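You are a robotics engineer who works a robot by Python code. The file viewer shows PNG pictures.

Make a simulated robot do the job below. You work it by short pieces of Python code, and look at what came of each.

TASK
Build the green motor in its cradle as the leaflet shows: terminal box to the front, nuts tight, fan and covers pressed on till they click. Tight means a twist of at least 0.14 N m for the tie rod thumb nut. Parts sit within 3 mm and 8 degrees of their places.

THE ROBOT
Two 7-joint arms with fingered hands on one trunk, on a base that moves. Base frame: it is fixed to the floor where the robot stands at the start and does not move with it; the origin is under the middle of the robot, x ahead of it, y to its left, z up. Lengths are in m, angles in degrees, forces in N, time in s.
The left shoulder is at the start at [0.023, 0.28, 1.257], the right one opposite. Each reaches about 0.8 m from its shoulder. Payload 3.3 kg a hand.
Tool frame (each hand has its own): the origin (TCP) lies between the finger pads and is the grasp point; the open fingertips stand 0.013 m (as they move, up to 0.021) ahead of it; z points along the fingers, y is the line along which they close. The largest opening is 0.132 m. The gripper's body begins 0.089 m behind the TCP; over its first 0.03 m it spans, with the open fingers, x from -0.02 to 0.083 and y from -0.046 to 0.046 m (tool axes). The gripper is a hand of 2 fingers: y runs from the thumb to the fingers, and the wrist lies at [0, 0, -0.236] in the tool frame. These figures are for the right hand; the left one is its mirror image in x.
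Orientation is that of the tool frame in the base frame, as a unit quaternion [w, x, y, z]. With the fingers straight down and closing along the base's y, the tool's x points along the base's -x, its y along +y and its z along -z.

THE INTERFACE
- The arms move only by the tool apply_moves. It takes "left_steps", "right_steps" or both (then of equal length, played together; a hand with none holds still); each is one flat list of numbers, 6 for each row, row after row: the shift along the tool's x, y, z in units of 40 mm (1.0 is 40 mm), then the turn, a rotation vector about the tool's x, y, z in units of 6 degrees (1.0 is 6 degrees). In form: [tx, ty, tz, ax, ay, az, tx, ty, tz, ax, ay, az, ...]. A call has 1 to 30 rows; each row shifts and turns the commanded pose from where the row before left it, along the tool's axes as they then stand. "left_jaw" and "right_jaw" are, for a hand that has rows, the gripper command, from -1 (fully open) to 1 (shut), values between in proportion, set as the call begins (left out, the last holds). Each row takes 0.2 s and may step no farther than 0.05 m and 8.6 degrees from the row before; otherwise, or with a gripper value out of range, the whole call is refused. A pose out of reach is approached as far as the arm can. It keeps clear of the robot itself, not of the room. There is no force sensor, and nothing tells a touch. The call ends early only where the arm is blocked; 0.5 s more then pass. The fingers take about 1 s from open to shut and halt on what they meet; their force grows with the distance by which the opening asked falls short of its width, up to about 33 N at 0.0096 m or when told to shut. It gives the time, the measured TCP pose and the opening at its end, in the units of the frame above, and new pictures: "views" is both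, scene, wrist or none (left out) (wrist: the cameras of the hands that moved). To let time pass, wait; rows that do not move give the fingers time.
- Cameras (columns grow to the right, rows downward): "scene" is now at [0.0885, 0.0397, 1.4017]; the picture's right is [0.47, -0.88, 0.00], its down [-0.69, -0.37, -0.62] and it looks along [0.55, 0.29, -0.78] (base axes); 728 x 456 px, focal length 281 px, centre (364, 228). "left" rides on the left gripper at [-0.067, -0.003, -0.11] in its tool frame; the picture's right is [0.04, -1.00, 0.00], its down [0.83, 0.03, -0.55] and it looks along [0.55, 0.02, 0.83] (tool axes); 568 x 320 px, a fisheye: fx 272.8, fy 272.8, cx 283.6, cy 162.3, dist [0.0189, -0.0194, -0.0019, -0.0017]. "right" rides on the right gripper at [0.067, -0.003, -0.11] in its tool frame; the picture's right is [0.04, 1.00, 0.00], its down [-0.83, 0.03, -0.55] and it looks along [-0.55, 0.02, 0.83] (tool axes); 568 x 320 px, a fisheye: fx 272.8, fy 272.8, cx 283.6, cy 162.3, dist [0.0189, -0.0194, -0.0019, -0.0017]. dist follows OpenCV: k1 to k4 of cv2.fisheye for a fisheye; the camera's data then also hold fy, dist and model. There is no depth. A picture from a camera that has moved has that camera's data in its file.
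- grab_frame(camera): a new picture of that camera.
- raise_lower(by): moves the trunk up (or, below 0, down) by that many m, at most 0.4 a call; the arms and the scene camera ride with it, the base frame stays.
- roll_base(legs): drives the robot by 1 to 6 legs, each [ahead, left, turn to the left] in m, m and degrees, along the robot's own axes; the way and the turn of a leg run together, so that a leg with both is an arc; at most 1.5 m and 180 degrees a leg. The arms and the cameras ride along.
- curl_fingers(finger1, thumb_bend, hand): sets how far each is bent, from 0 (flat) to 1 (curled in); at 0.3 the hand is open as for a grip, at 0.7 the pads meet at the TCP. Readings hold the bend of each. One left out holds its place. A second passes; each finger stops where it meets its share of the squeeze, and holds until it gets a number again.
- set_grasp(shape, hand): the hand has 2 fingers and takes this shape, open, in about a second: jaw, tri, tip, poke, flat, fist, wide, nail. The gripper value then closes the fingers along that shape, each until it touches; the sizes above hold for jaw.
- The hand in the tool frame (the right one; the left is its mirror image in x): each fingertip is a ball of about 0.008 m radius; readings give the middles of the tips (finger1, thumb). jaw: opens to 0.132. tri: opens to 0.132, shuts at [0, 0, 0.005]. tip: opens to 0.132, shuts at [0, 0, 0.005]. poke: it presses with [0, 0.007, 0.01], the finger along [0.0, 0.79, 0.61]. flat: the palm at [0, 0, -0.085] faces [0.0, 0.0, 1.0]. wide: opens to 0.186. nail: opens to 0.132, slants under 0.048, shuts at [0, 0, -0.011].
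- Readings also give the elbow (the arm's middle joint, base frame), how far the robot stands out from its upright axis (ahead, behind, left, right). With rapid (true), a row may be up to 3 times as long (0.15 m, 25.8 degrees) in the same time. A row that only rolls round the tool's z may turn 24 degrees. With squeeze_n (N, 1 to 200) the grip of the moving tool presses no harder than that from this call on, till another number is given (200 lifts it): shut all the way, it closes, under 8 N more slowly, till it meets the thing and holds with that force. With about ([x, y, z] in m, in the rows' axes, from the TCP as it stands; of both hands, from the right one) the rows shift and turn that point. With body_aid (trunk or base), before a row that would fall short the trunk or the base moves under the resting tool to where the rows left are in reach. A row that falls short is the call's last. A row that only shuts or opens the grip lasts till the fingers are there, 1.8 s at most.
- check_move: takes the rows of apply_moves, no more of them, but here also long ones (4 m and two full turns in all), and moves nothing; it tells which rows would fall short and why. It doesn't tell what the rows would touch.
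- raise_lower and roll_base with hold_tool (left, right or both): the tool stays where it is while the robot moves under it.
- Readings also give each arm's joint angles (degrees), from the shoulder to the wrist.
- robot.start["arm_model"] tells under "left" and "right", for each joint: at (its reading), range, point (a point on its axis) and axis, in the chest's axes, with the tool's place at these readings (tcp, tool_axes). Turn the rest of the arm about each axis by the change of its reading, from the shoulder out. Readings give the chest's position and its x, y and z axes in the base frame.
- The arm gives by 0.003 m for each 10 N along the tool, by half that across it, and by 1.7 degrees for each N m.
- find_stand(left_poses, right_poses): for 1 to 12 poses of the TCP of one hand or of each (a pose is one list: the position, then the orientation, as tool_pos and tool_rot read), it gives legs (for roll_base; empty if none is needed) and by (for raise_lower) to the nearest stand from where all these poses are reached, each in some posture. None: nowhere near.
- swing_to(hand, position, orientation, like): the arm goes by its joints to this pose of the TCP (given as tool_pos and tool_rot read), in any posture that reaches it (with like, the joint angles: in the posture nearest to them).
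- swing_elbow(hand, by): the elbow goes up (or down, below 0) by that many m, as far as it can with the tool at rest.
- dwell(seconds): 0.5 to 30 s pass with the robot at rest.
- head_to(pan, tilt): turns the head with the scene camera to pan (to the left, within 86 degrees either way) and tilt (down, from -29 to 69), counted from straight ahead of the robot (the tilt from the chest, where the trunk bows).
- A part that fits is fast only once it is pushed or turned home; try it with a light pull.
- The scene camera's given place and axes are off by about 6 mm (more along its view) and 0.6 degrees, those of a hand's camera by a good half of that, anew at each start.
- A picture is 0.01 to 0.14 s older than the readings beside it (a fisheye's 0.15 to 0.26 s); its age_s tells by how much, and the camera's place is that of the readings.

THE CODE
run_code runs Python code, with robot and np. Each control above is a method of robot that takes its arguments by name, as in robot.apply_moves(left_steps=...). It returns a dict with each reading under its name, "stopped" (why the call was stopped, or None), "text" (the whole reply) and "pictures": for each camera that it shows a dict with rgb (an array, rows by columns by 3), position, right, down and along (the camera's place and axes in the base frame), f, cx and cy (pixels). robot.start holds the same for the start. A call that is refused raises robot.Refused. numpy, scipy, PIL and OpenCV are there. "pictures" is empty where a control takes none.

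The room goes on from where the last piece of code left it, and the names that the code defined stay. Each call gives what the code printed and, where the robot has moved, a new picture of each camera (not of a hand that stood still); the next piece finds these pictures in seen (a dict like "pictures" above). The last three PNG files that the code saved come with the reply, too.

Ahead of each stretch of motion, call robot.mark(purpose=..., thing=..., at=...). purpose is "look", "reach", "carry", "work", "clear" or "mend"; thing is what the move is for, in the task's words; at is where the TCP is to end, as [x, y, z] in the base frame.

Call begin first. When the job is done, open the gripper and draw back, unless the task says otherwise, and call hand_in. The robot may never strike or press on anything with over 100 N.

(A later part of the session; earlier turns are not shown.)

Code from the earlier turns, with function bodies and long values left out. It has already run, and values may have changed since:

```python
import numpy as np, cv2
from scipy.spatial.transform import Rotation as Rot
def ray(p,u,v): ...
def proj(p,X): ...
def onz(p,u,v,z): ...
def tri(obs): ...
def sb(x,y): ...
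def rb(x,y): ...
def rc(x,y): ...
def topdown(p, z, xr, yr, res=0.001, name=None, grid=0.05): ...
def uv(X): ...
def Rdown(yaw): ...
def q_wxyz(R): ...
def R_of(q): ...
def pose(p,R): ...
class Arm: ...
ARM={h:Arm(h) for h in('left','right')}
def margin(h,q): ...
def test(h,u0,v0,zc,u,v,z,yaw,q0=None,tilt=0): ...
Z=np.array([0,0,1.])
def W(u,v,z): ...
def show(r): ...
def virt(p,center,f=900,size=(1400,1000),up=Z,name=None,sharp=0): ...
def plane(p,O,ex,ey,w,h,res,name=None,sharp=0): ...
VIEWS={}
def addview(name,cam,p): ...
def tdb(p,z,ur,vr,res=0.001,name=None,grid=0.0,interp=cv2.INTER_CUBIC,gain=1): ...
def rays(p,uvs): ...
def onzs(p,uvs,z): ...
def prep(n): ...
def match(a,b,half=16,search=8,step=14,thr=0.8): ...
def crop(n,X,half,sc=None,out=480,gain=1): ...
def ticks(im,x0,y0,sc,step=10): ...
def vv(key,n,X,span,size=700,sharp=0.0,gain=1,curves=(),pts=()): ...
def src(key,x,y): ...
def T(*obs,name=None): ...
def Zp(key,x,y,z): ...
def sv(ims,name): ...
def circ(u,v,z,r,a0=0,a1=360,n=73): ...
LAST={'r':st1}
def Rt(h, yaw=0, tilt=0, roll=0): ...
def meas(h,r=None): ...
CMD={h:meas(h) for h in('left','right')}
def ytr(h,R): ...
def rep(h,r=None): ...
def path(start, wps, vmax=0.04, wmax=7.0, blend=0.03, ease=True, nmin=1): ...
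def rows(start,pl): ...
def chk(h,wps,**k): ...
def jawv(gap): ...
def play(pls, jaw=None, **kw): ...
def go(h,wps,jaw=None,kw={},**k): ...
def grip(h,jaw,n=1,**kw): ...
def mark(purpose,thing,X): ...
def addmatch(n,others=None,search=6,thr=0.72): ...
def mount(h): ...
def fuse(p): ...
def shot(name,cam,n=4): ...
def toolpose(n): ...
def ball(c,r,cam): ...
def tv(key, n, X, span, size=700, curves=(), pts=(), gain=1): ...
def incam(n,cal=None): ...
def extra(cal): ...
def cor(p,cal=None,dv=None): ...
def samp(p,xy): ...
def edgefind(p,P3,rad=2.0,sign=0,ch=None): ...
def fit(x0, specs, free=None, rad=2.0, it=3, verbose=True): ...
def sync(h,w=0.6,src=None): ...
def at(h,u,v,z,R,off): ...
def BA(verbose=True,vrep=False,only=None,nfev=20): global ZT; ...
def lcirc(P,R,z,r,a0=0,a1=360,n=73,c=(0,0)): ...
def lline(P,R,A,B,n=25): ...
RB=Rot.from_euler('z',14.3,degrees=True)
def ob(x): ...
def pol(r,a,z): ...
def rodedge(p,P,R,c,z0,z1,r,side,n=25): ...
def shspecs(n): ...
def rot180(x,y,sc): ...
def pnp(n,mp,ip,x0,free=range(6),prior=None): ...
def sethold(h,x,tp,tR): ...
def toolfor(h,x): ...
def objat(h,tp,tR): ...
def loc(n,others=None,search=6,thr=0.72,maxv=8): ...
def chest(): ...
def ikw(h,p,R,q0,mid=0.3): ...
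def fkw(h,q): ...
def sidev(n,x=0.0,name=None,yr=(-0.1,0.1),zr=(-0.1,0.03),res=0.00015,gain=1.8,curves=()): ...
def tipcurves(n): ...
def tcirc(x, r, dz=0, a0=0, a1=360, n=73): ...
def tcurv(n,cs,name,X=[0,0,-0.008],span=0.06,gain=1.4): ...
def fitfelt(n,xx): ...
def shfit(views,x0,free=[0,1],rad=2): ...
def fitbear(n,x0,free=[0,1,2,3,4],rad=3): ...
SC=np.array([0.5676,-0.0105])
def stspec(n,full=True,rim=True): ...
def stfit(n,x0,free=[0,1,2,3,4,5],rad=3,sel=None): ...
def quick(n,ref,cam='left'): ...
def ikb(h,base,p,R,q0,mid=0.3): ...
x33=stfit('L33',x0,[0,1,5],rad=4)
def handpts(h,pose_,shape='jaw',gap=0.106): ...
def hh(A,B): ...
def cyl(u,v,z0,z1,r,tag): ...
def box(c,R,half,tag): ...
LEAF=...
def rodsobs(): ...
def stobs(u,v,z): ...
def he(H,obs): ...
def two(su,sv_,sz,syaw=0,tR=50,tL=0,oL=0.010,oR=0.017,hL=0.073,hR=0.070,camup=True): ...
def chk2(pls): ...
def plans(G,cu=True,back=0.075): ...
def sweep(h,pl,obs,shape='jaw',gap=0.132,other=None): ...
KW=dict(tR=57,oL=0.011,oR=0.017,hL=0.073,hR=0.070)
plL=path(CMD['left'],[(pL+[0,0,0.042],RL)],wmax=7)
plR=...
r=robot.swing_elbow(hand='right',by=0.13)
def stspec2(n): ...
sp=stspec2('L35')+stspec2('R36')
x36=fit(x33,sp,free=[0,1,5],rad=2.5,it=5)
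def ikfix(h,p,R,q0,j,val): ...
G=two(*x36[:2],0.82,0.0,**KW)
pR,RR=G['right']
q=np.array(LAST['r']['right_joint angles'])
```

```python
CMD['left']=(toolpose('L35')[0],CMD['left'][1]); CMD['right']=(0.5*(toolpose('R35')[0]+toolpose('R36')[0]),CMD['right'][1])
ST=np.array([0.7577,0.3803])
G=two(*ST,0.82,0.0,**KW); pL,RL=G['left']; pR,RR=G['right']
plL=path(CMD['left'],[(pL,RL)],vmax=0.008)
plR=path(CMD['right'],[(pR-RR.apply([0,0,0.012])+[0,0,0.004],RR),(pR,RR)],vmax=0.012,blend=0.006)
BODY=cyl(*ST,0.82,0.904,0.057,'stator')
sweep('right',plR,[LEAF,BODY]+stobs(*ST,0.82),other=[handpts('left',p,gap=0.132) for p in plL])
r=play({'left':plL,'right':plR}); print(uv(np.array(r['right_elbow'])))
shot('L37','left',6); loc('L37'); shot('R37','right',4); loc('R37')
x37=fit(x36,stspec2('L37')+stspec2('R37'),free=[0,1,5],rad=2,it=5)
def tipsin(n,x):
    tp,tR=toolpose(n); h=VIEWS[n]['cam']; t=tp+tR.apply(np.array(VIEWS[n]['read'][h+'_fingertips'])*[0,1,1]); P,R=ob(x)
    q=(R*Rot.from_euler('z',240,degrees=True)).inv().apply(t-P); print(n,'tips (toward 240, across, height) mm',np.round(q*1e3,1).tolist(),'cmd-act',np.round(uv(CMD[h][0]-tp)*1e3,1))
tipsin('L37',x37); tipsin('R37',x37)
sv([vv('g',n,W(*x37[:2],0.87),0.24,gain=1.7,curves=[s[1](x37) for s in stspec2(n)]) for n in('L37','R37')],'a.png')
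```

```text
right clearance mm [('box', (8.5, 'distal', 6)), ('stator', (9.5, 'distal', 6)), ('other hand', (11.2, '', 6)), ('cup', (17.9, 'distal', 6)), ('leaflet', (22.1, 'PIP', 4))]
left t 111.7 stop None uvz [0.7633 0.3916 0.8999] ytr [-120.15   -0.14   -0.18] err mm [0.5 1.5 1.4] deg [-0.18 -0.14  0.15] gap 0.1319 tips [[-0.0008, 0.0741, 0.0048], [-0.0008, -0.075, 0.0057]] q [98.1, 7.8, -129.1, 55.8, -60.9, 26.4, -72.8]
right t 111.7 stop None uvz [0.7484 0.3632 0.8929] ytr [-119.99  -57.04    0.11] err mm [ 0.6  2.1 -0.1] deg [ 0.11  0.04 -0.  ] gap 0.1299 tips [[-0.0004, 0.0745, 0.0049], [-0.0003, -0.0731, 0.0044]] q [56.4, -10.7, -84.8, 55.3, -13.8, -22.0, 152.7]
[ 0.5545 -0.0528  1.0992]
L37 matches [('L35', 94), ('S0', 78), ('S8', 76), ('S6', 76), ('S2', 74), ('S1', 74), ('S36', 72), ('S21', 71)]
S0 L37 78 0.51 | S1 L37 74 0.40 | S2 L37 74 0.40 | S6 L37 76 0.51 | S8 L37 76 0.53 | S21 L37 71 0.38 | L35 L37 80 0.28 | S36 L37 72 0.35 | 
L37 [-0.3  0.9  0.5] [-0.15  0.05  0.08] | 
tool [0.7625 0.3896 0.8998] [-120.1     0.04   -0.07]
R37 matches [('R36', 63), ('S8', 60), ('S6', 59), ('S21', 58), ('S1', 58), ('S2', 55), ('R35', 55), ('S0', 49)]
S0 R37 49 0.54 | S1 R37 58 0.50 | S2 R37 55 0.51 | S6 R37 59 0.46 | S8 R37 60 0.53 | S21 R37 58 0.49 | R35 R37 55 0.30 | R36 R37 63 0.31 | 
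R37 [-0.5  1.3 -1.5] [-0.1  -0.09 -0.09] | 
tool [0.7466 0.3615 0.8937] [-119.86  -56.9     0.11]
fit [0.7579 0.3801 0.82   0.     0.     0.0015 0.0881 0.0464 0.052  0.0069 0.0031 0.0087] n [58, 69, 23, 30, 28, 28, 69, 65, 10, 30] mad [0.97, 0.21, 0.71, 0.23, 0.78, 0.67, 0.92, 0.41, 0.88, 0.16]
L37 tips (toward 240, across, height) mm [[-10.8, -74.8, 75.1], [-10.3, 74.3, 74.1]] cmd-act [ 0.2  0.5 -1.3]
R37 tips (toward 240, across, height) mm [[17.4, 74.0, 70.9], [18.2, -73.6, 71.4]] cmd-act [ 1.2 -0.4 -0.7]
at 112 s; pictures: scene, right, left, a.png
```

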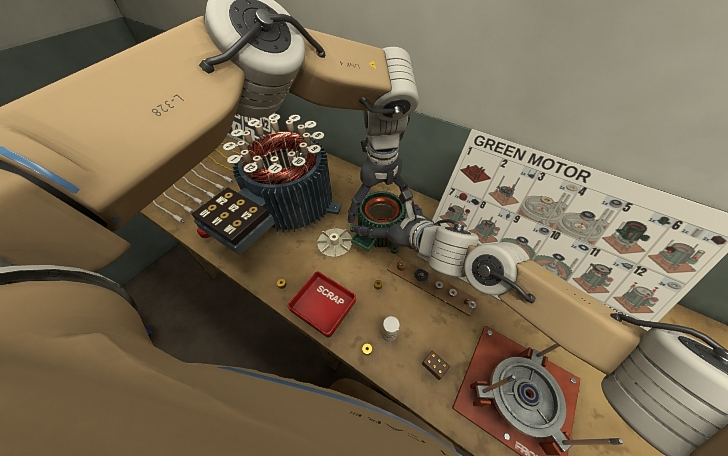

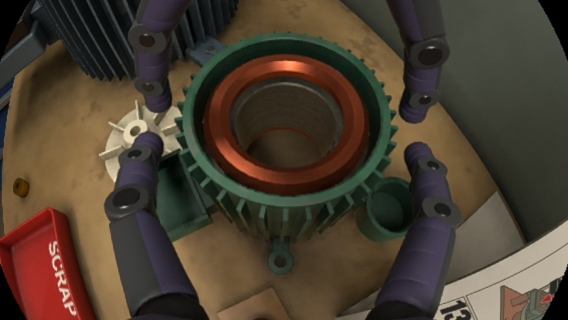

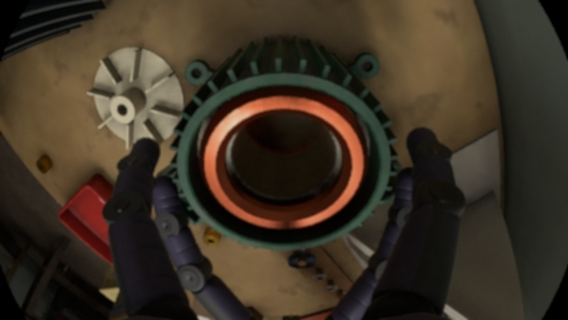

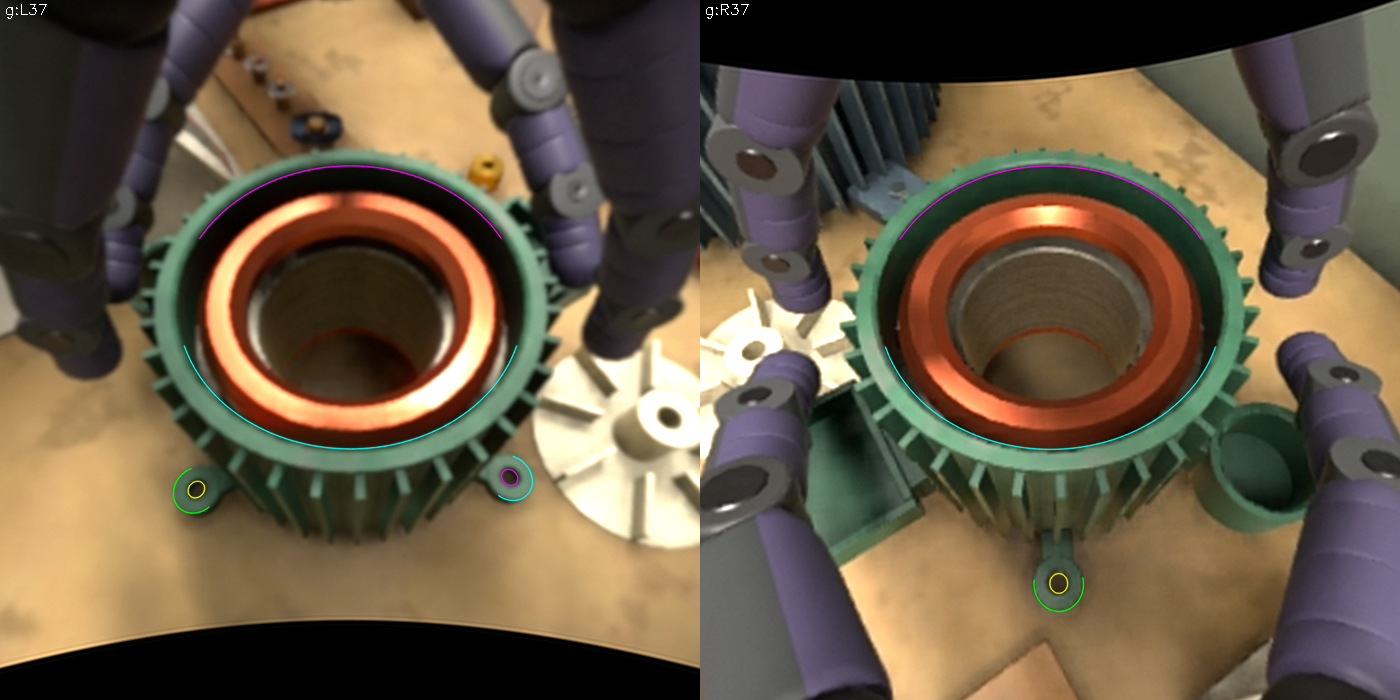

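```python
D240=RB.apply(pol(1,240,0)); D330=RB.apply(pol(1,330,0))
def both(dL,dR,n=1,jaw=None,ease=False,**kw):
    pls={}
    for h,d in(('left',dL),('right',dR)):
        p,R=CMD[h]; t=np.arange(1,n+1)/n
        if ease: t=t*t*(3-2*t)
        pls[h]=[(p+np.array(d)*a,R) for a in t]
    return play(pls,None if jaw is None else {'left':jaw,'right':jaw},**kw)
r=both(-0.002*D240-0.0025*Z,-0.0025*D240-0.0025*Z,2)
r=both(0*Z,0*Z,8,jaw=1.0,squeeze_n=200)
mark('carry','stator housing',W(SC[0]+0.006,SC[1]+0.011,0.95))
r=both(0.001*D240+0.004*Z,-0.002*D240+0.0023*Z,4)
r=both(0.010*Z,0.010*Z,7,ease=True)
def look2(k,x0,rad=3,locate=True):
    shot('L%d'%k,'left',6); shot('R%d'%k,'right',4)
    if locate: loc('L%d'%k); loc('R%d'%k)
    x=fit(x0,stspec2('L%d'%k)+stspec2('R%d'%k),free=[0,1,2,3,4,5],rad=rad,it=6); print('tilt/yaw',np.degrees(x[3:6]))
    for n in('L%d'%k,'R%d'%k): tipsin(n,x)
    sv([vv('g',n,W(*x[:2],x[2]+0.05),0.24,gain=1.7,curves=[s[1](x) for s in stspec2(n)]) for n in('L%d'%k,'R%d'%k)],'a.png')
    return x
x0=x37.copy(); x0[2]+=0.009; x38=look2(38,x0,4)
```

```text
left t 112.8 stop None uvz [0.7638 0.393  0.8957] ytr [-120.15   -0.16   -0.02] err mm [ 0.1  1.2 -0.3] deg [-0.02 -0.16  0.15] gap 0.1319 tips [[-0.0008, 0.0741, 0.0048], [-0.0008, -0.075, 0.0057]] q [97.6, 7.7, -129.5, 54.8, -60.6, 26.7, -73.3]
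right t 112.8 stop None uvz [0.7495 0.3652 0.8909] ytr [-119.85  -57.06   -0.15] err mm [0.5 1.9 0.4] deg [-0.03  0.06 -0.08] gap 0.1299 tips [[-0.0004, 0.0745, 0.0049], [-0.0003, -0.0731, 0.0044]] q [54.7, -11.8, -81.4, 53.2, -14.3, -21.7, 148.6]
left t 115.8 stop None uvz [0.7657 0.392  0.8965] ytr [-119.74    0.02   -0.16] err mm [1.9 0.2 0.5] deg [-0.16  0.02 -0.26] gap 0.1037 tips [[-0.0001, 0.0606, 0.0058], [-0.0002, -0.0599, 0.0058]] q [97.6, 7.6, -129.6, 54.6, -60.7, 26.8, -73.2]
right t 115.8 stop None uvz [0.7498 0.3636 0.8922] ytr [-119.62  -57.04    0.09] err mm [0.8 0.3 1.7] deg [ 0.41  0.04 -0.21] gap 0.1006 tips [[-0.0002, 0.0588, 0.0057], [-0.0003, -0.0603, 0.0058]] q [54.8, -11.6, -81.4, 53.4, -14.6, -21.5, 148.6]
left t 116.8 stop None uvz [0.7655 0.3921 0.897 ] ytr [-119.74   -0.05   -0.25] err mm [ 2.2  1.1 -3. ] deg [-0.25 -0.05 -0.26] gap 0.1036 tips [[-0.0001, 0.0606, 0.0058], [-0.0002, -0.0599, 0.0058]] q [97.8, 7.8, -129.4, 55.1, -60.8, 26.6, -73.1]
right t 116.8 stop None uvz [0.7498 0.3637 0.8924] ytr [-119.68  -56.83   -0.09] err mm [-0.3 -1.3 -0.4] deg [ 0.18 -0.17 -0.17] gap 0.1008 tips [[-0.0002, 0.0588, 0.0057], [-0.0003, -0.0603, 0.0058]] q [54.8, -11.5, -81.2, 53.8, -14.9, -22.1, 148.7]
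left t 118.6 stop None uvz [0.7638 0.3941 0.9049] ytr [-119.99   -0.09    0.07] err mm [ 0.5  3.1 -5.1] deg [ 0.07 -0.09 -0.01] gap 0.1029 tips [[0.0003, 0.0585, 0.006], [-0.0002, -0.0599, 0.0058]] q [99.3, 8.6, -128.6, 57.2, -61.6, 26.1, -72.7]
right t 118.6 stop None uvz [0.7492 0.3653 0.8971] ytr [-120.    -56.44    0.22] err mm [-0.8  0.3 -5.7] deg [ 0.22 -0.56  0.  ] gap 0.1003 tips [[0.0003, 0.0574, 0.0053], [-0.0003, -0.0603, 0.0058]] q [55.1, -11.0, -80.3, 56.0, -16.0, -24.0, 149.2]
L38 matches [('S8', 92), ('S0', 92), ('L37', 91), ('L35', 91), ('S6', 90), ('S21', 90), ('S2', 86), ('S36', 85)]
S0 L38 80 0.63 | S2 L38 80 0.46 | S6 L38 80 0.50 | S8 L38 80 0.48 | S21 L38 80 0.47 | L35 L38 80 0.29 | S36 L38 80 0.42 | L37 L38 80 0.26 | 
L38 [-0.3 -0.   0.7] [-0.06  0.06  0.11] | 
tool [0.7639 0.3929 0.9046] [-120.04   -0.05    0.13]
R38 matches [('R37', 74), ('R36', 64), ('S8', 60), ('S6', 60), ('S21', 58), ('S2', 57), ('S1', 57), ('R35', 57)]
S1 R38 57 0.33 | S2 R38 57 0.40 | S6 R38 60 0.43 | S8 R38 60 0.48 | S21 R38 58 0.37 | R35 R38 57 0.35 | R36 R38 64 0.37 | R37 R38 74 0.37 | 
R38 [-0.8  0.7  0.7] [-0.05  0.03  0.05] | 
tool [0.7485 0.3645 0.8969] [-119.98  -56.43    0.07]
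fit [ 0.7581  0.3832  0.8271  0.0285 -0.0161 -0.0077  0.0881  0.0464  0.052   0.0069  0.0031  0.0087] n [71, 73, 17, 25, 23, 22, 73, 14, 16, 23] mad [0.19, 0.31, 0.56, 0.62, 0.76, 0.43, 0.11, 1.04, 0.32, 0.54]
tilt/yaw [ 1.6341 -0.9204 -0.4416]
L38 tips (toward 240, across, height) mm [[-13.3, -58.5, 71.0], [-14.1, 59.9, 71.5]] cmd-act [-0.6 -2.   5.4]
R38 tips (toward 240, across, height) mm [[13.8, 58.5, 67.3], [14.5, -59.2, 67.1]] cmd-act [1.5 0.5 5.9]
at 119 s; pictures: scene, right, left, a.png
```

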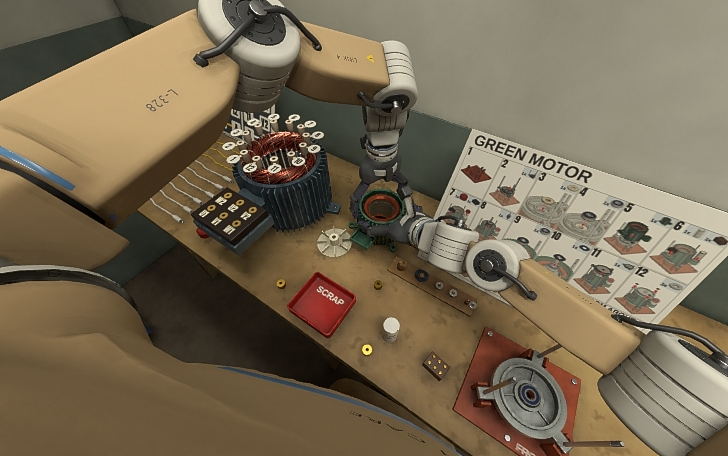

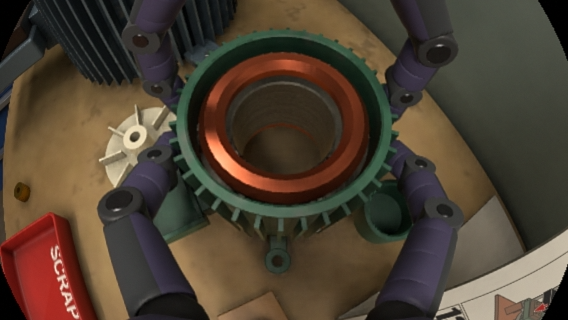

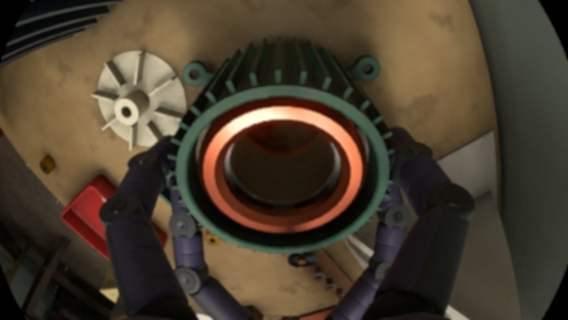

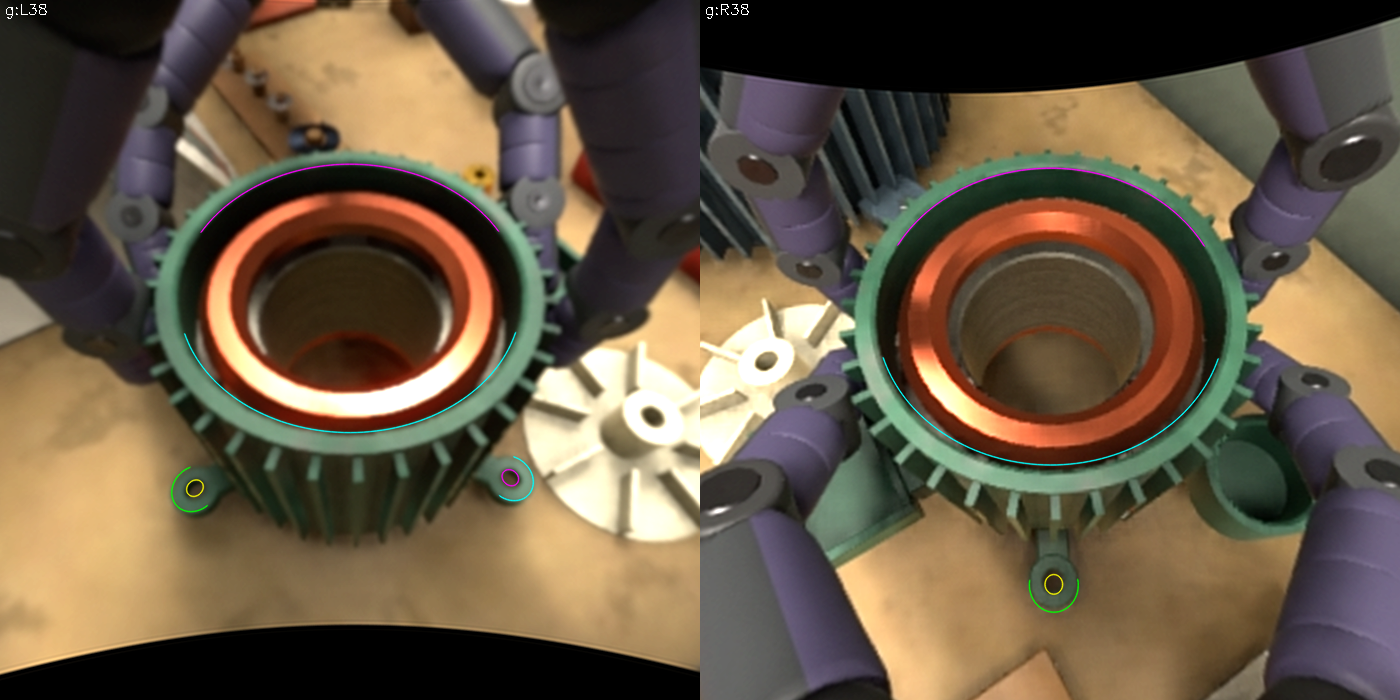

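```python
r=robot.dwell(seconds=3.0); LAST['r']=r
x39=look2(39,x38,2)
def shiftimg(a,b,box):
    A=cv2.cvtColor(VIEWS[a]['rgb'],cv2.COLOR_RGB2GRAY).astype(np.float32); B=cv2.cvtColor(VIEWS[b]['rgb'],cv2.COLOR_RGB2GRAY).astype(np.float32)
    m=np.zeros(A.shape,np.uint8); m[box[1]:box[3],box[0]:box[2]]=1
    w=np.eye(2,3,dtype=np.float32); cc,w=cv2.findTransformECC(A,B,w,cv2.MOTION_TRANSLATION,(3,100,1e-5),m,3); return w[:,2]
print(shiftimg('L38','L39',(200,90,370,240)),shiftimg('R38','R39',(190,40,380,200)))
```

```text
L39 matches [('L38', 120), ('L35', 95), ('L37', 94), ('S8', 91), ('S21', 91), ('S0', 91), ('S1', 90), ('S2', 89)]
S0 L39 80 0.63 | S1 L39 80 0.51 | S2 L39 80 0.51 | S8 L39 80 0.52 | S21 L39 80 0.49 | L35 L39 80 0.34 | L37 L39 80 0.27 | L38 L39 80 0.12 | 
L39 [-0.3  0.3  0.1] [-0.05  0.03  0.1 ] | 
tool [0.7638 0.3929 0.9051] [-120.04   -0.07    0.09]
R39 matches [('R38', 107), ('R37', 78), ('S21', 61), ('S8', 60), ('S6', 60), ('R36', 60), ('S2', 58), ('S1', 57)]
S1 R39 57 0.38 | S2 R39 58 0.40 | S6 R39 60 0.45 | S8 R39 60 0.45 | S21 R39 61 0.44 | R36 R39 60 0.36 | R37 R39 78 0.45 | R38 R39 80 0.21 | 
R39 [-0.7  0.1  0.2] [-0.01 -0.    0.05] | 
tool [0.7487 0.3647 0.8976] [-120.02  -56.48    0.12]
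fit [ 0.7585  0.3842  0.8276  0.0408 -0.022  -0.0072  0.0881  0.0464  0.052   0.0069  0.0031  0.0087] n [72, 72, 19, 25, 17, 25, 73, 32, 6, 30] mad [0.1, 0.22, 0.59, 0.18, 0.82, 0.18, 0.1, 0.87, 1.06, 0.24]
tilt/yaw [ 2.3355 -1.2622 -0.4107]
L39 tips (toward 240, across, height) mm [[-13.1, -58.5, 70.8], [-13.9, 59.9, 71.3]] cmd-act [-0.5 -1.9  4.9]
R39 tips (toward 240, across, height) mm [[13.7, 58.6, 67.7], [14.3, -59.1, 67.4]] cmd-act [1.4 0.3 5.2]
[0.0369 0.1808] [0.0165 0.0299]
at 122 s; pictures: scene, a.png
```

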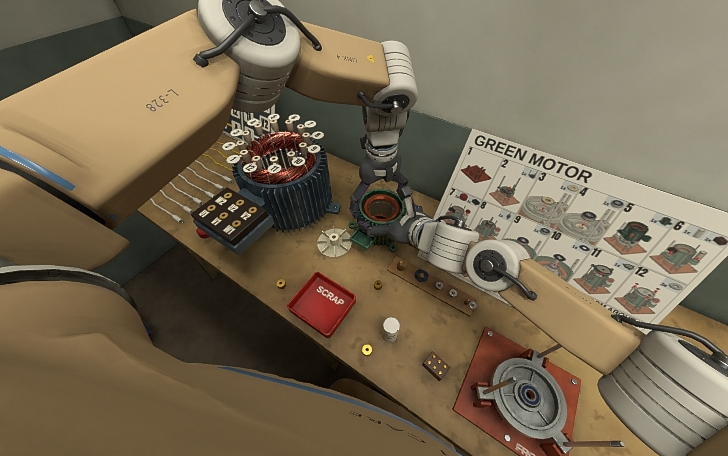

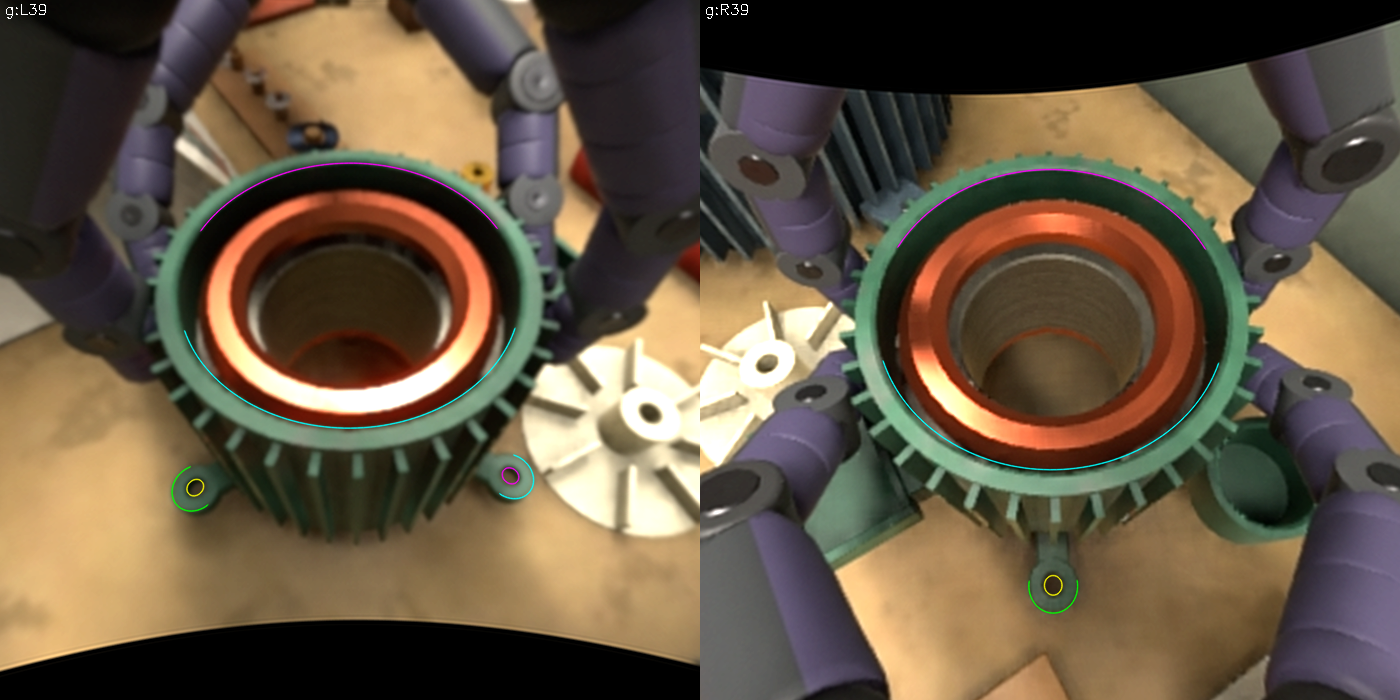

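```python
rep('left');rep('right')
print({k:v for k,v in LAST['r'].items() if k not in('pictures','text')})
print(x39)
```

```text
(start, wps, vmax=0.04, wmax=7.0, blend=0.03, ease=True, nmin=1)
left t 121.6 stop None uvz [0.7638 0.394  0.9048] ytr [-119.99   -0.09    0.07] err mm [ 0.5  3.  -5.2] deg [ 0.07 -0.09 -0.01] gap 0.1029 tips [[0.0003, 0.0585, 0.006], [-0.0002, -0.0599, 0.0058]] q [99.2, 8.6, -128.6, 57.2, -61.5, 26.1, -72.7]
right t 121.6 stop None uvz [0.7492 0.3651 0.897 ] ytr [-120.    -56.44    0.22] err mm [-0.8  0.1 -5.8] deg [ 0.22 -0.56  0.  ] gap 0.1003 tips [[0.0003, 0.0574, 0.0053], [-0.0003, -0.0603, 0.0058]] q [55.1, -11.0, -80.3, 56.0, -15.9, -24.0, 149.2]
{'stopped': None, 't': 121.6, 'left_tool_pos': [0.6428, 0.5704, 0.9048], 'left_tool_rot': [0.001, -0.604, 0.797, 0.0], 'left_finger_gap': 0.1029, 'left_shape': 'jaw', 'left_bend': [0.39, 0.39], 'left_fingertips': [[0.0003, 0.0585, 0.006], [-0.0002, -0.0599, 0.0058]], 'left_joint angles': [99.2, 8.6, -128.6, 57.2, -61.5, 26.1, -72.7], 'left_elbow': [0.4362, 0.5775, 1.2823], 'right_tool_pos': [0.6358, 0.5388, 0.897], 'right_tool_rot': [-0.287, 0.702, 0.533, 0.376], 'right_finger_gap': 0.1003, 'right_shape': 'jaw', 'right_bend': [0.39, 0.42], 'right_fingertips': [[0.0003, 0.0574, 0.0053], [-0.0003, -0.0603, 0.0058]], 'right_joint angles': [55.1, -11.0, -80.3, 56.0, -15.9, -24.0, 149.2], 'right_elbow': [0.5447, 0.0874, 1.097], 'trunk travel left (down, up)': [-0.537, 0.224], 'robot x, y, heading': [0.243, 0.1907, 19.5], 'stands out': [0.574, 0.3, 0.381, 0.339], 'chest position': [0.2516, 0.1931, 1.2557], 'chest axes': [[0.9424, 0.3339, -0.0193], [-0.3339, 0.9426, -0.002], [0.0176, 0.0084, 0.9998]], 'head pan, tilt': [27.8, 51.4]}
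[ 0.7585  0.3842  0.8276  0.0408 -0.022  -0.0072  0.0881  0.0464  0.052   0.0069  0.0031  0.0087]
at 122 s; pictures: none, as the robot has not moved
```

```python
def rigidpl(dp,rv,C,n,ease=True):
    pls={}; t=np.arange(1,n+1)/n
    if ease: t=t*t*(3-2*t)
    for h in('left','right'):
        p,R=CMD[h]; pls[h]=[(C+np.array(dp)*a+Rot.from_rotvec(np.array(rv)*a).apply(p-C),Rot.from_rotvec(np.array(rv)*a)*R) for a in t]
    return pls
P,R=ob(x39); C=P+R.apply([0,0,0.07])+np.array([0,0,0.005])
rv=(RB*R.inv()).as_rotvec(); rv=RB.apply([-x39[3],-x39[4],0]); print(np.degrees(rv))
pls=rigidpl([0,0,0.05],rv,C,8); chk2(pls)
print([n for n in VIEWS if n[0]=='S'])
ims=[]
for n in [n for n in VIEWS if n[0]=='S']:
    p=cor(n); print(n,uv(p['position']),np.round(uv(p['along']),2))
```

```text
[-2.5749  0.6462  0.    ]
8 rows: every row is in reach
left fingertips at the last pose, as now bent (base frame): [[0.587, 0.584, 0.954], [0.701, 0.552, 0.955]]
right fingertips at the last pose, as now bent (base frame): [[0.693, 0.529, 0.951], [0.579, 0.56, 0.951]]
['S0', 'S1', 'S2', 'S6', 'S8', 'S10', 'S21', 'S24', 'S36']
S0 [0.0975 0.0195 1.398 ] [ 0.6   0.15 -0.79]
S1 [0.365  0.0204 1.3974] [ 0.54  0.29 -0.79]
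S2 [0.3658 0.0183 1.3981] [ 0.54  0.29 -0.79]
S6 [0.3654 0.0208 1.3965] [ 0.54  0.29 -0.79]
S8 [0.3651 0.0185 1.3976] [ 0.54  0.29 -0.79]
S10 [0.3664 0.0179 1.3987] [ 0.54  0.29 -0.79]
S21 [0.3664 0.0188 1.396 ] [ 0.54  0.29 -0.79]
S24 [0.3667 0.0184 1.3961] [ 0.54  0.29 -0.79]
S36 [0.3677 0.1723 1.3964] [ 0.51  0.34 -0.79]
at 122 s; pictures: scene
```

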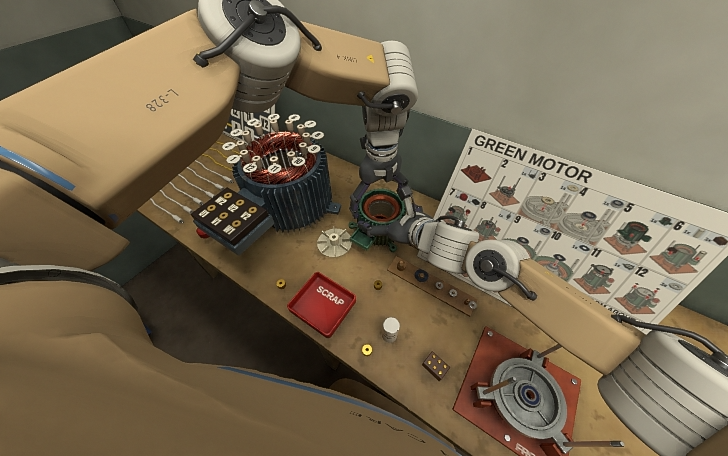

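```python
p=cor('S0'); im=np.clip(p['rgb']*1.5,0,255).astype(np.uint8).copy()
im=cv2.resize(im,None,fx=2,fy=2,interpolation=cv2.INTER_CUBIC)
for c,col in [([W(0.09+a,-0.27+b,0) for a,b in[(0.3,0.3),(0.3,0),(0.3,-0.3),(0.1,-0.3),(0,-0.3)]],(255,0,255))]:
    m=proj(p,np.array(c))*2; cv2.polylines(im,[np.round(m).astype(np.int32)],False,col,1)
sv([im],'a.png')
print(robot.start['text'][:3000])
```

```text
t: 0.0
left_tool_pos: [0.3414, 0.4041, 1.155]
left_tool_rot: [0.001, 0.0, 1.0, -0.001]
left_finger_gap: 0.1318
left_shape: jaw
left_bend: [0.3, 0.3]
left_fingertips: [[-0.0002, 0.074, 0.0054], [0.0005, -0.0749, 0.0053]]
left_joint angles: [-15.0, 146.5, 17.2, 107.5, -59.9, 47.2, -131.8]
left_elbow: [0.1165, 0.4343, 1.4851]
right_tool_pos: [0.3474, 0.0024, 1.1209]
right_tool_rot: [0.0, 0.001, 1.0, -0.001]
right_finger_gap: 0.1318
right_shape: jaw
right_bend: [0.3, 0.3]
right_fingertips: [[0.0002, 0.0733, 0.0055], [-0.0004, -0.0737, 0.0053]]
right_joint angles: [130.1, -11.9, -104.3, 78.1, -75.7, 42.2, 90.5]
right_elbow: [0.2418, -0.1903, 1.43]
trunk travel left (down, up): [-0.538, 0.223]
robot x, y, heading: [0.0001, 0.003, -0.2]
stands out: [0.433, 0.28, 0.509, 0.34]
chest position: [0.0064, 0.0029, 1.256]
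chest axes: [[0.9999, 0.0, -0.0155], [0.0, 1.0, -0.0019], [0.0155, 0.0019, 0.9999]]
head pan, tilt: [27.8, 51.4]
at 122 s; pictures: a.png
```

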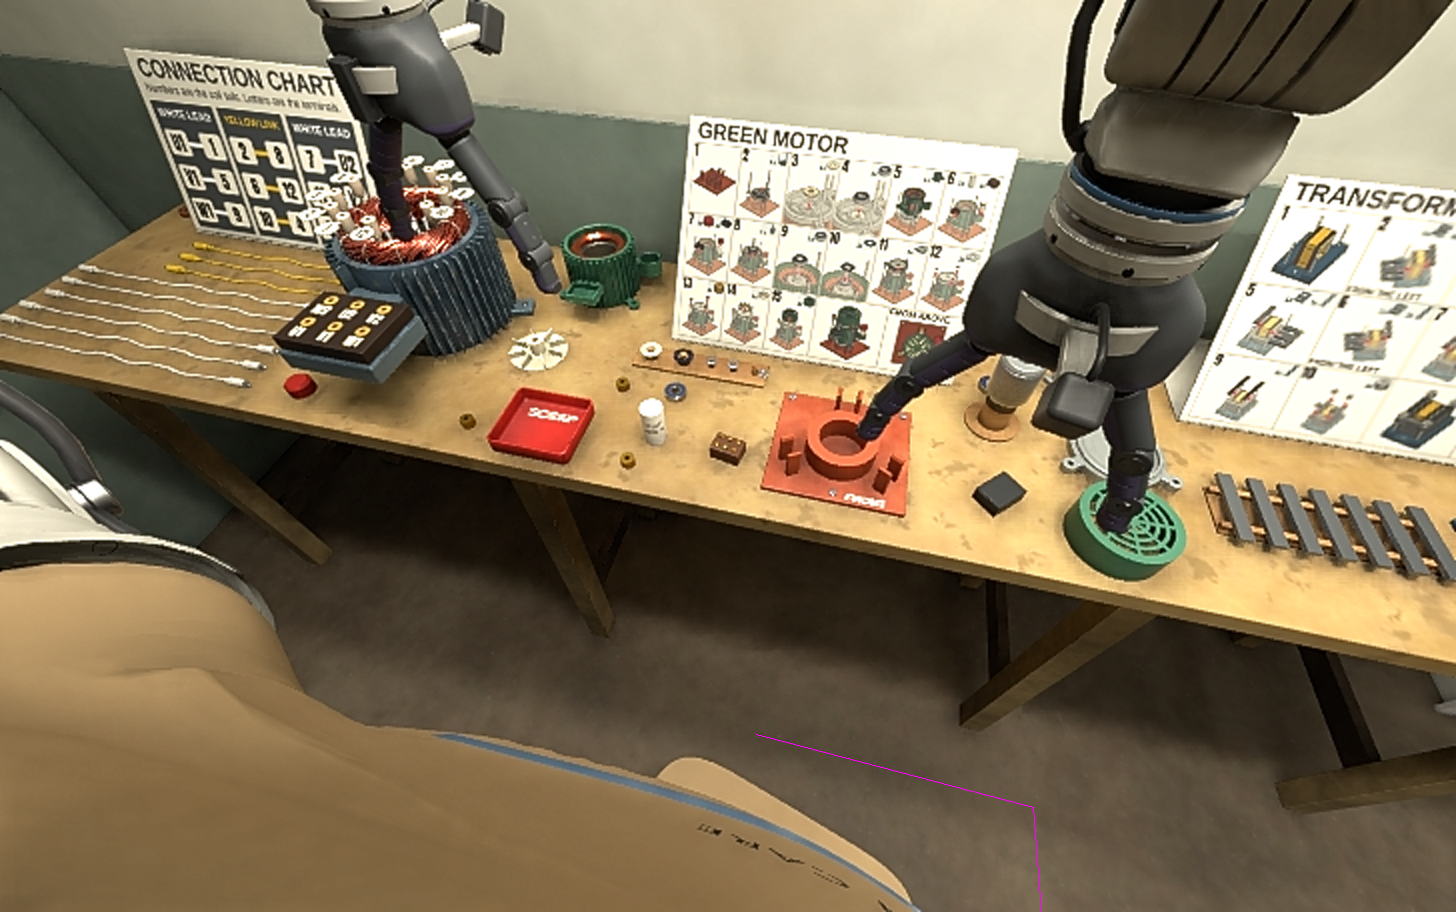

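```python
mark('carry','stator housing',W(0.5676,-0.0105,0.8717+0.072))
r=play(pls)
x0=x39.copy(); P,R=ob(x39); Pn=C+np.array([0,0,0.05])+Rot.from_rotvec(rv).apply(P-C); x0[:3]=uv(Pn); x0[3:5]=0
x40=look2(40,x0)
print(LAST['r']['chest position'],LAST['r']['right_elbow'])
```

```text
left t 123.4 stop None uvz [0.7652 0.3937 0.957 ] ytr [-119.99    2.22   -0.1 ] err mm [ 1.8  2.4 -2.5] deg [-0.18 -0.43 -0.02] gap 0.1026 tips [[0.0003, 0.0585, 0.006], [-0.0002, -0.0599, 0.0058]] q [105.5, 9.5, -127.9, 57.7, -66.0, 32.5, -75.0]
right t 123.4 stop None uvz [0.7493 0.3644 0.9492] ytr [-120.11  -54.43    0.18] err mm [-0.7 -0.6 -4.4] deg [0.13 0.09 0.13] gap 0.1002 tips [[0.0003, 0.0574, 0.0053], [-0.0003, -0.0603, 0.0058]] q [58.1, -10.5, -71.1, 63.4, -27.7, -32.9, 151.6]
L40 matches [('L35', 86), ('S1', 83), ('S8', 82), ('S6', 80), ('S0', 79), ('S2', 77), ('L39', 76), ('L38', 76)]
S0 L40 79 0.63 | S1 L40 80 0.51 | S2 L40 77 0.41 | S6 L40 80 0.51 | S8 L40 80 0.54 | L35 L40 80 0.34 | L38 L40 76 0.37 | L39 L40 76 0.39 | 
L40 [-1.3  0.2  1.1] [-0.05  0.22  0.08] | 
tool [0.7637 0.3933 0.9563] [-119.93    2.26    0.13]
R40 matches [('S1', 61), ('S6', 60), ('S8', 59), ('S2', 59), ('R36', 58), ('S21', 57), ('R35', 57), ('S0', 52)]
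S0 R40 52 0.53 | S1 R40 61 0.38 | S2 R40 59 0.41 | S6 R40 60 0.41 | S8 R40 59 0.52 | S21 R40 57 0.40 | R35 R40 57 0.36 | R36 R40 58 0.36 | 
R40 [-0.3  0.   2.6] [-0.23 -0.01 -0.01] | 
tool [0.7492 0.3648 0.9469] [-120.02  -54.16    0.08]
fit [ 0.759   0.3846  0.8775  0.0553 -0.0272 -0.0084  0.0881  0.0464  0.052   0.0069  0.0031  0.0087] n [65, 57, 20, 23, 16, 24, 73, 73, 21, 30] mad [0.26, 0.43, 0.64, 0.14, 0.8, 0.35, 0.12, 0.24, 0.5, 0.43]
tilt/yaw [ 3.1703 -1.5582 -0.4794]
L40 tips (toward 240, across, height) mm [[-13.5, -59.2, 71.7], [-14.7, 59.2, 72.7]] cmd-act [-0.3 -2.   3.2]
R40 tips (toward 240, across, height) mm [[13.1, 58.6, 67.5], [13.8, -59.1, 66.8]] cmd-act [0.8 0.2 6.7]
[0.2515, 0.1932, 1.2555] [0.5587, 0.0862, 1.1132]
at 123 s; pictures: scene, right, left, a.png
```

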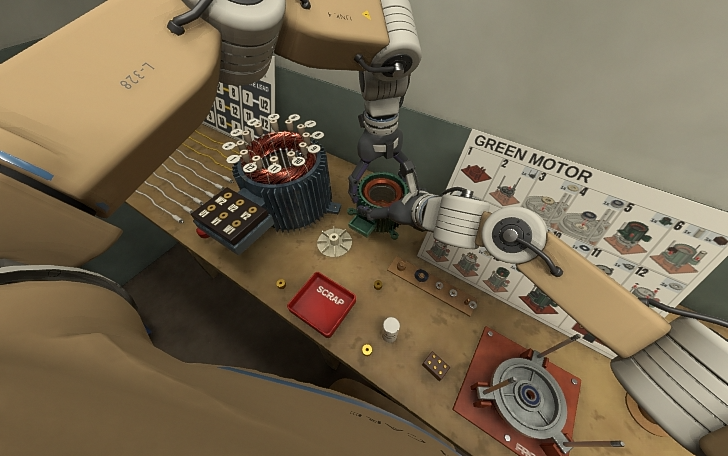

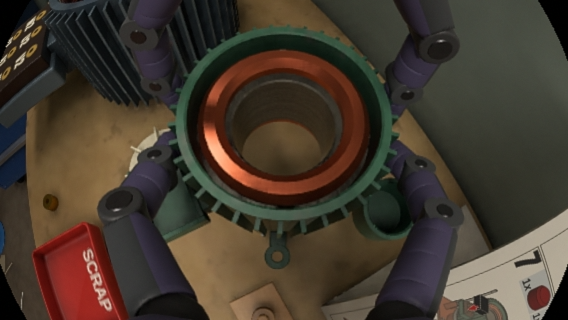

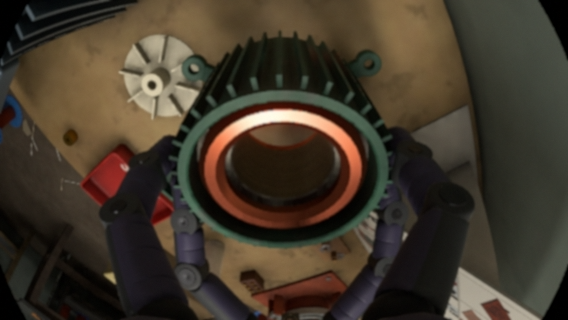

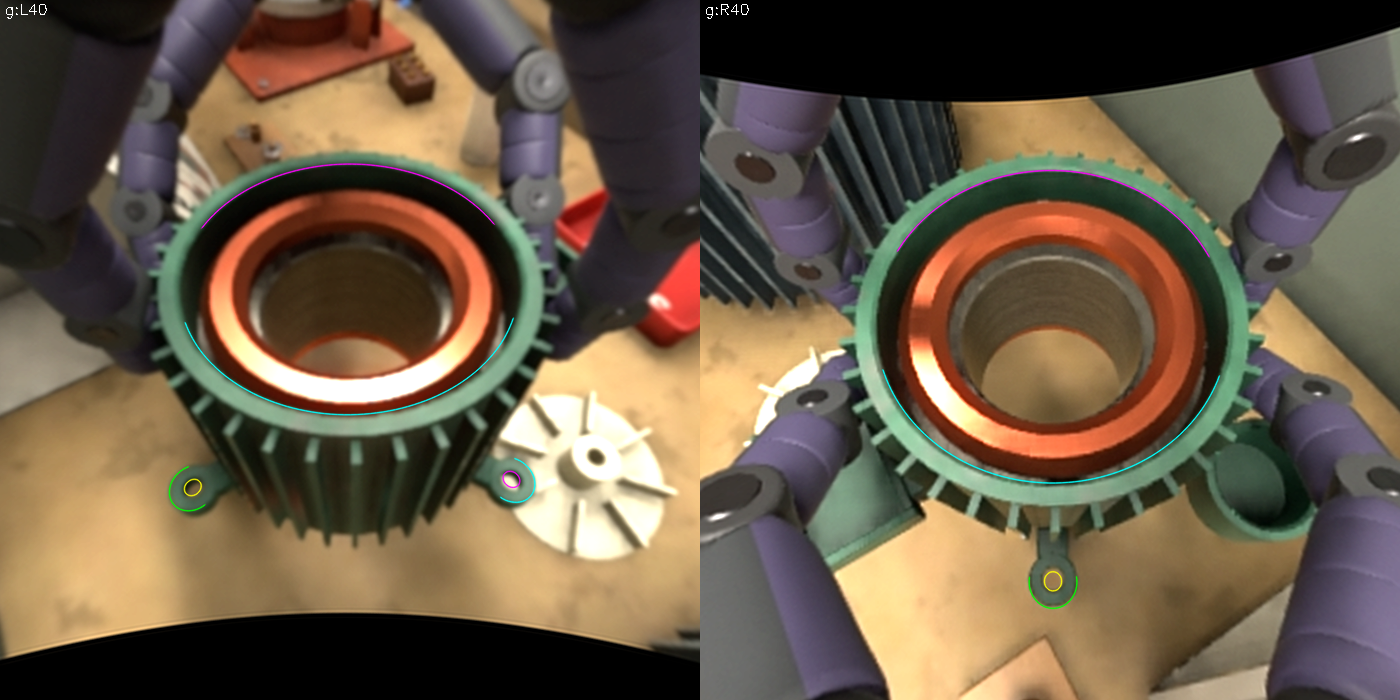

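```python
def basepose(r=None):
    r=r or LAST['r']; x,y,hd=r['robot x, y, heading']; return np.array([x,y,0.]),Rot.from_euler('z',hd,degrees=True)
def chestpose(r=None):
    r=r or LAST['r']; return np.array(r['chest position']),Rot.from_matrix(np.array(r['chest axes']).T)
r0=LAST['r']; m0={h:meas(h) for h in('left','right')}; c0=dict(CMD)
r=robot.raise_lower(by=0.135); LAST['r']=r; print(r['stopped'],r['chest position'],r['chest axes'])
for h in CMD: CMD[h]=(CMD[h][0]+np.array([0,0,0.135]),CMD[h][1]); rep(h)
x0=x40.copy(); x0[2]+=0.135
x41=look2(41,x0)
```

```text
None [0.2508, 0.1923, 1.3904] [[0.9426, 0.3339, -0.0081], [-0.334, 0.9426, -0.0021], [0.007, 0.0047, 1.0]]
left t 125.6 stop None uvz [0.7657 0.3939 1.0916] ytr [-119.83    2.27    0.15] err mm [ 2.3  2.6 -2.9] deg [ 0.08 -0.38 -0.17] gap 0.1024 tips [[0.0003, 0.0585, 0.006], [-0.0002, -0.0599, 0.0058]] q [102.7, 9.5, -123.8, 54.1, -69.9, 30.4, -79.0]
right t 125.6 stop None uvz [0.7499 0.3651 1.0859] ytr [-120.15  -53.94   -0.06] err mm [-0.1  0.1 -2.7] deg [-0.13 -0.41  0.15] gap 0.1002 tips [[0.0003, 0.0574, 0.0053], [-0.0003, -0.0603, 0.0058]] q [57.9, -10.9, -71.0, 62.5, -28.3, -32.7, 151.9]
L41 matches [('S8', 60), ('S2', 55), ('S6', 54), ('S1', 52), ('S21', 51), ('S0', 47), ('R37', 47), ('R39', 46)]
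S0 L41 47 0.63 | S1 L41 52 0.49 | S2 L41 55 0.45 | S6 L41 54 0.55 | S8 L41 60 0.56 | S21 L41 51 0.44 | R37 L41 47 0.48 | R39 L41 46 0.40 | 
L41 [ 0.8  1.2 -0.4] [-0.08 -0.07  0.07] | 
tool [0.7656 0.3923 1.0935] [-120.02    2.49    0.16]
R41 matches [('S1', 43), ('S8', 41), ('S2', 41), ('S21', 40), ('S6', 38), ('S0', 30), ('R35', 29), ('R36', 27)]
S0 R41 30 0.73 | S1 R41 43 0.49 | S2 R41 41 0.58 | S6 R41 38 0.51 | S8 R41 41 0.58 | S21 R41 40 0.50 | R35 R41 29 0.79 | R36 R41 27 0.68 | 
R41 [0.5 0.7 0.1] [-0.06 -0.13 -0.08] | 
tool [0.7499 0.3644 1.085 ] [-120.06  -53.84    0.06]
fit [ 0.7602  0.3833  1.0153  0.0439 -0.0302 -0.0182  0.0881  0.0464  0.052   0.0069  0.0031  0.0087] n [72, 43, 17, 22, 20, 27, 73, 72, 17, 21] mad [0.18, 0.64, 0.49, 0.2, 0.73, 0.54, 0.07, 0.14, 0.66, 0.57]
tilt/yaw [ 2.5129 -1.7278 -1.0446]
L41 tips (toward 240, across, height) mm [[-13.0, -58.2, 71.6], [-15.2, 60.1, 71.7]] cmd-act [-2.2 -1.1  0.9]
R41 tips (toward 240, across, height) mm [[12.6, 58.5, 67.1], [14.3, -59.2, 67.3]] cmd-act [0.2 0.6 3.6]
at 126 s; pictures: scene, right, left, a.png
```

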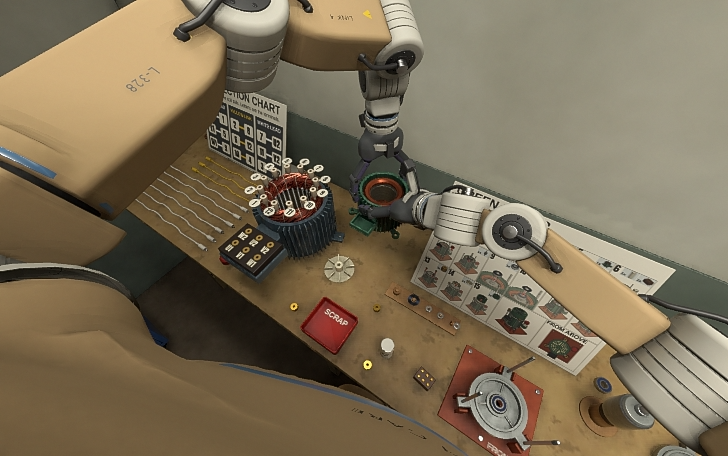

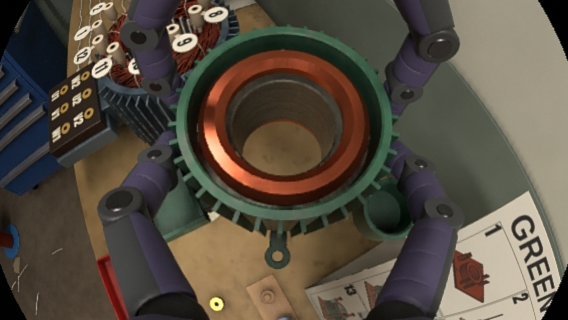

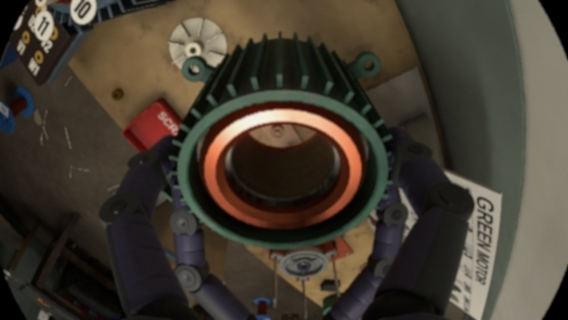

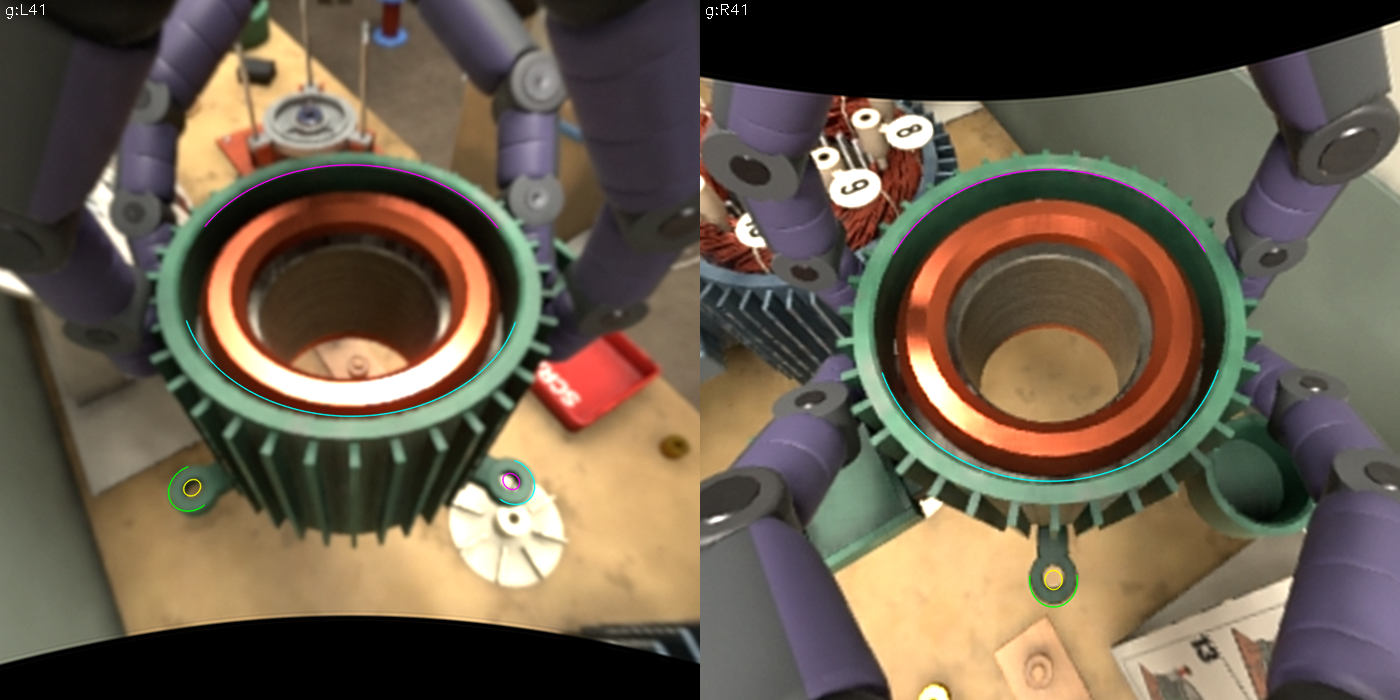

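```python
P,R=ob(x41); G=P+R.apply([0,0,0.07]); d=W(0.5676,-0.0105,G[2])-G
b0,B0=basepose(); dl=B0.inv().apply(d); print(dl)
c0=dict(CMD)
r=robot.roll_base(legs=[[float(dl[0]),float(dl[1]),0]]); LAST['r']=r; print(r['stopped'],r['robot x, y, heading'],r['chest position'],r['chest axes'])
b1,B1=basepose(); dB=B1*B0.inv(); print(uv(b1),uv(b1-b0-d))
for h in CMD: CMD[h]=(b1+dB.apply(c0[h][0]-b0),dB*c0[h][1]); rep(h)
x0=x41.copy(); x0[:3]=uv(b1+dB.apply(P-b0)); x0[5]+=dB.as_rotvec()[2]
shot('L42','left',8); shot('R42','right',6); shot('S42','scene',3)
```

```text
[-0.2251 -0.3719  0.    ]
None [0.148, -0.2349, 20.0] [0.1566, -0.2345, 1.3914] [[0.9393, 0.343, -0.0061], [-0.343, 0.9394, 0.0008], [0.006, 0.0013, 1.0]]
[ 0.0854 -0.2642  0.    ] [-0.0067  0.0018  0.    ]
left t 128.2 stop None uvz [0.568  0.0097 1.0943] ytr [-119.41    2.45   -0.  ] err mm [ 4.1  3.2 -0.2] deg [-0.07 -0.2  -0.09] gap 0.1023 tips [[0.0003, 0.0585, 0.006], [0.0, -0.0591, 0.0047]] q [102.7, 9.1, -124.4, 53.1, -69.9, 31.2, -79.6]
right t 128.2 stop None uvz [ 0.5525 -0.0194  1.0882] ytr [-119.68  -54.07    0.09] err mm [ 1.8  0.5 -0.4] deg [-0.01 -0.27  0.17] gap 0.1002 tips [[0.0003, 0.0574, 0.0053], [-0.0003, -0.0603, 0.0058]] q [58.1, -11.1, -70.8, 62.0, -28.4, -32.4, 151.8]
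at 128 s; pictures: scene, right, left
```

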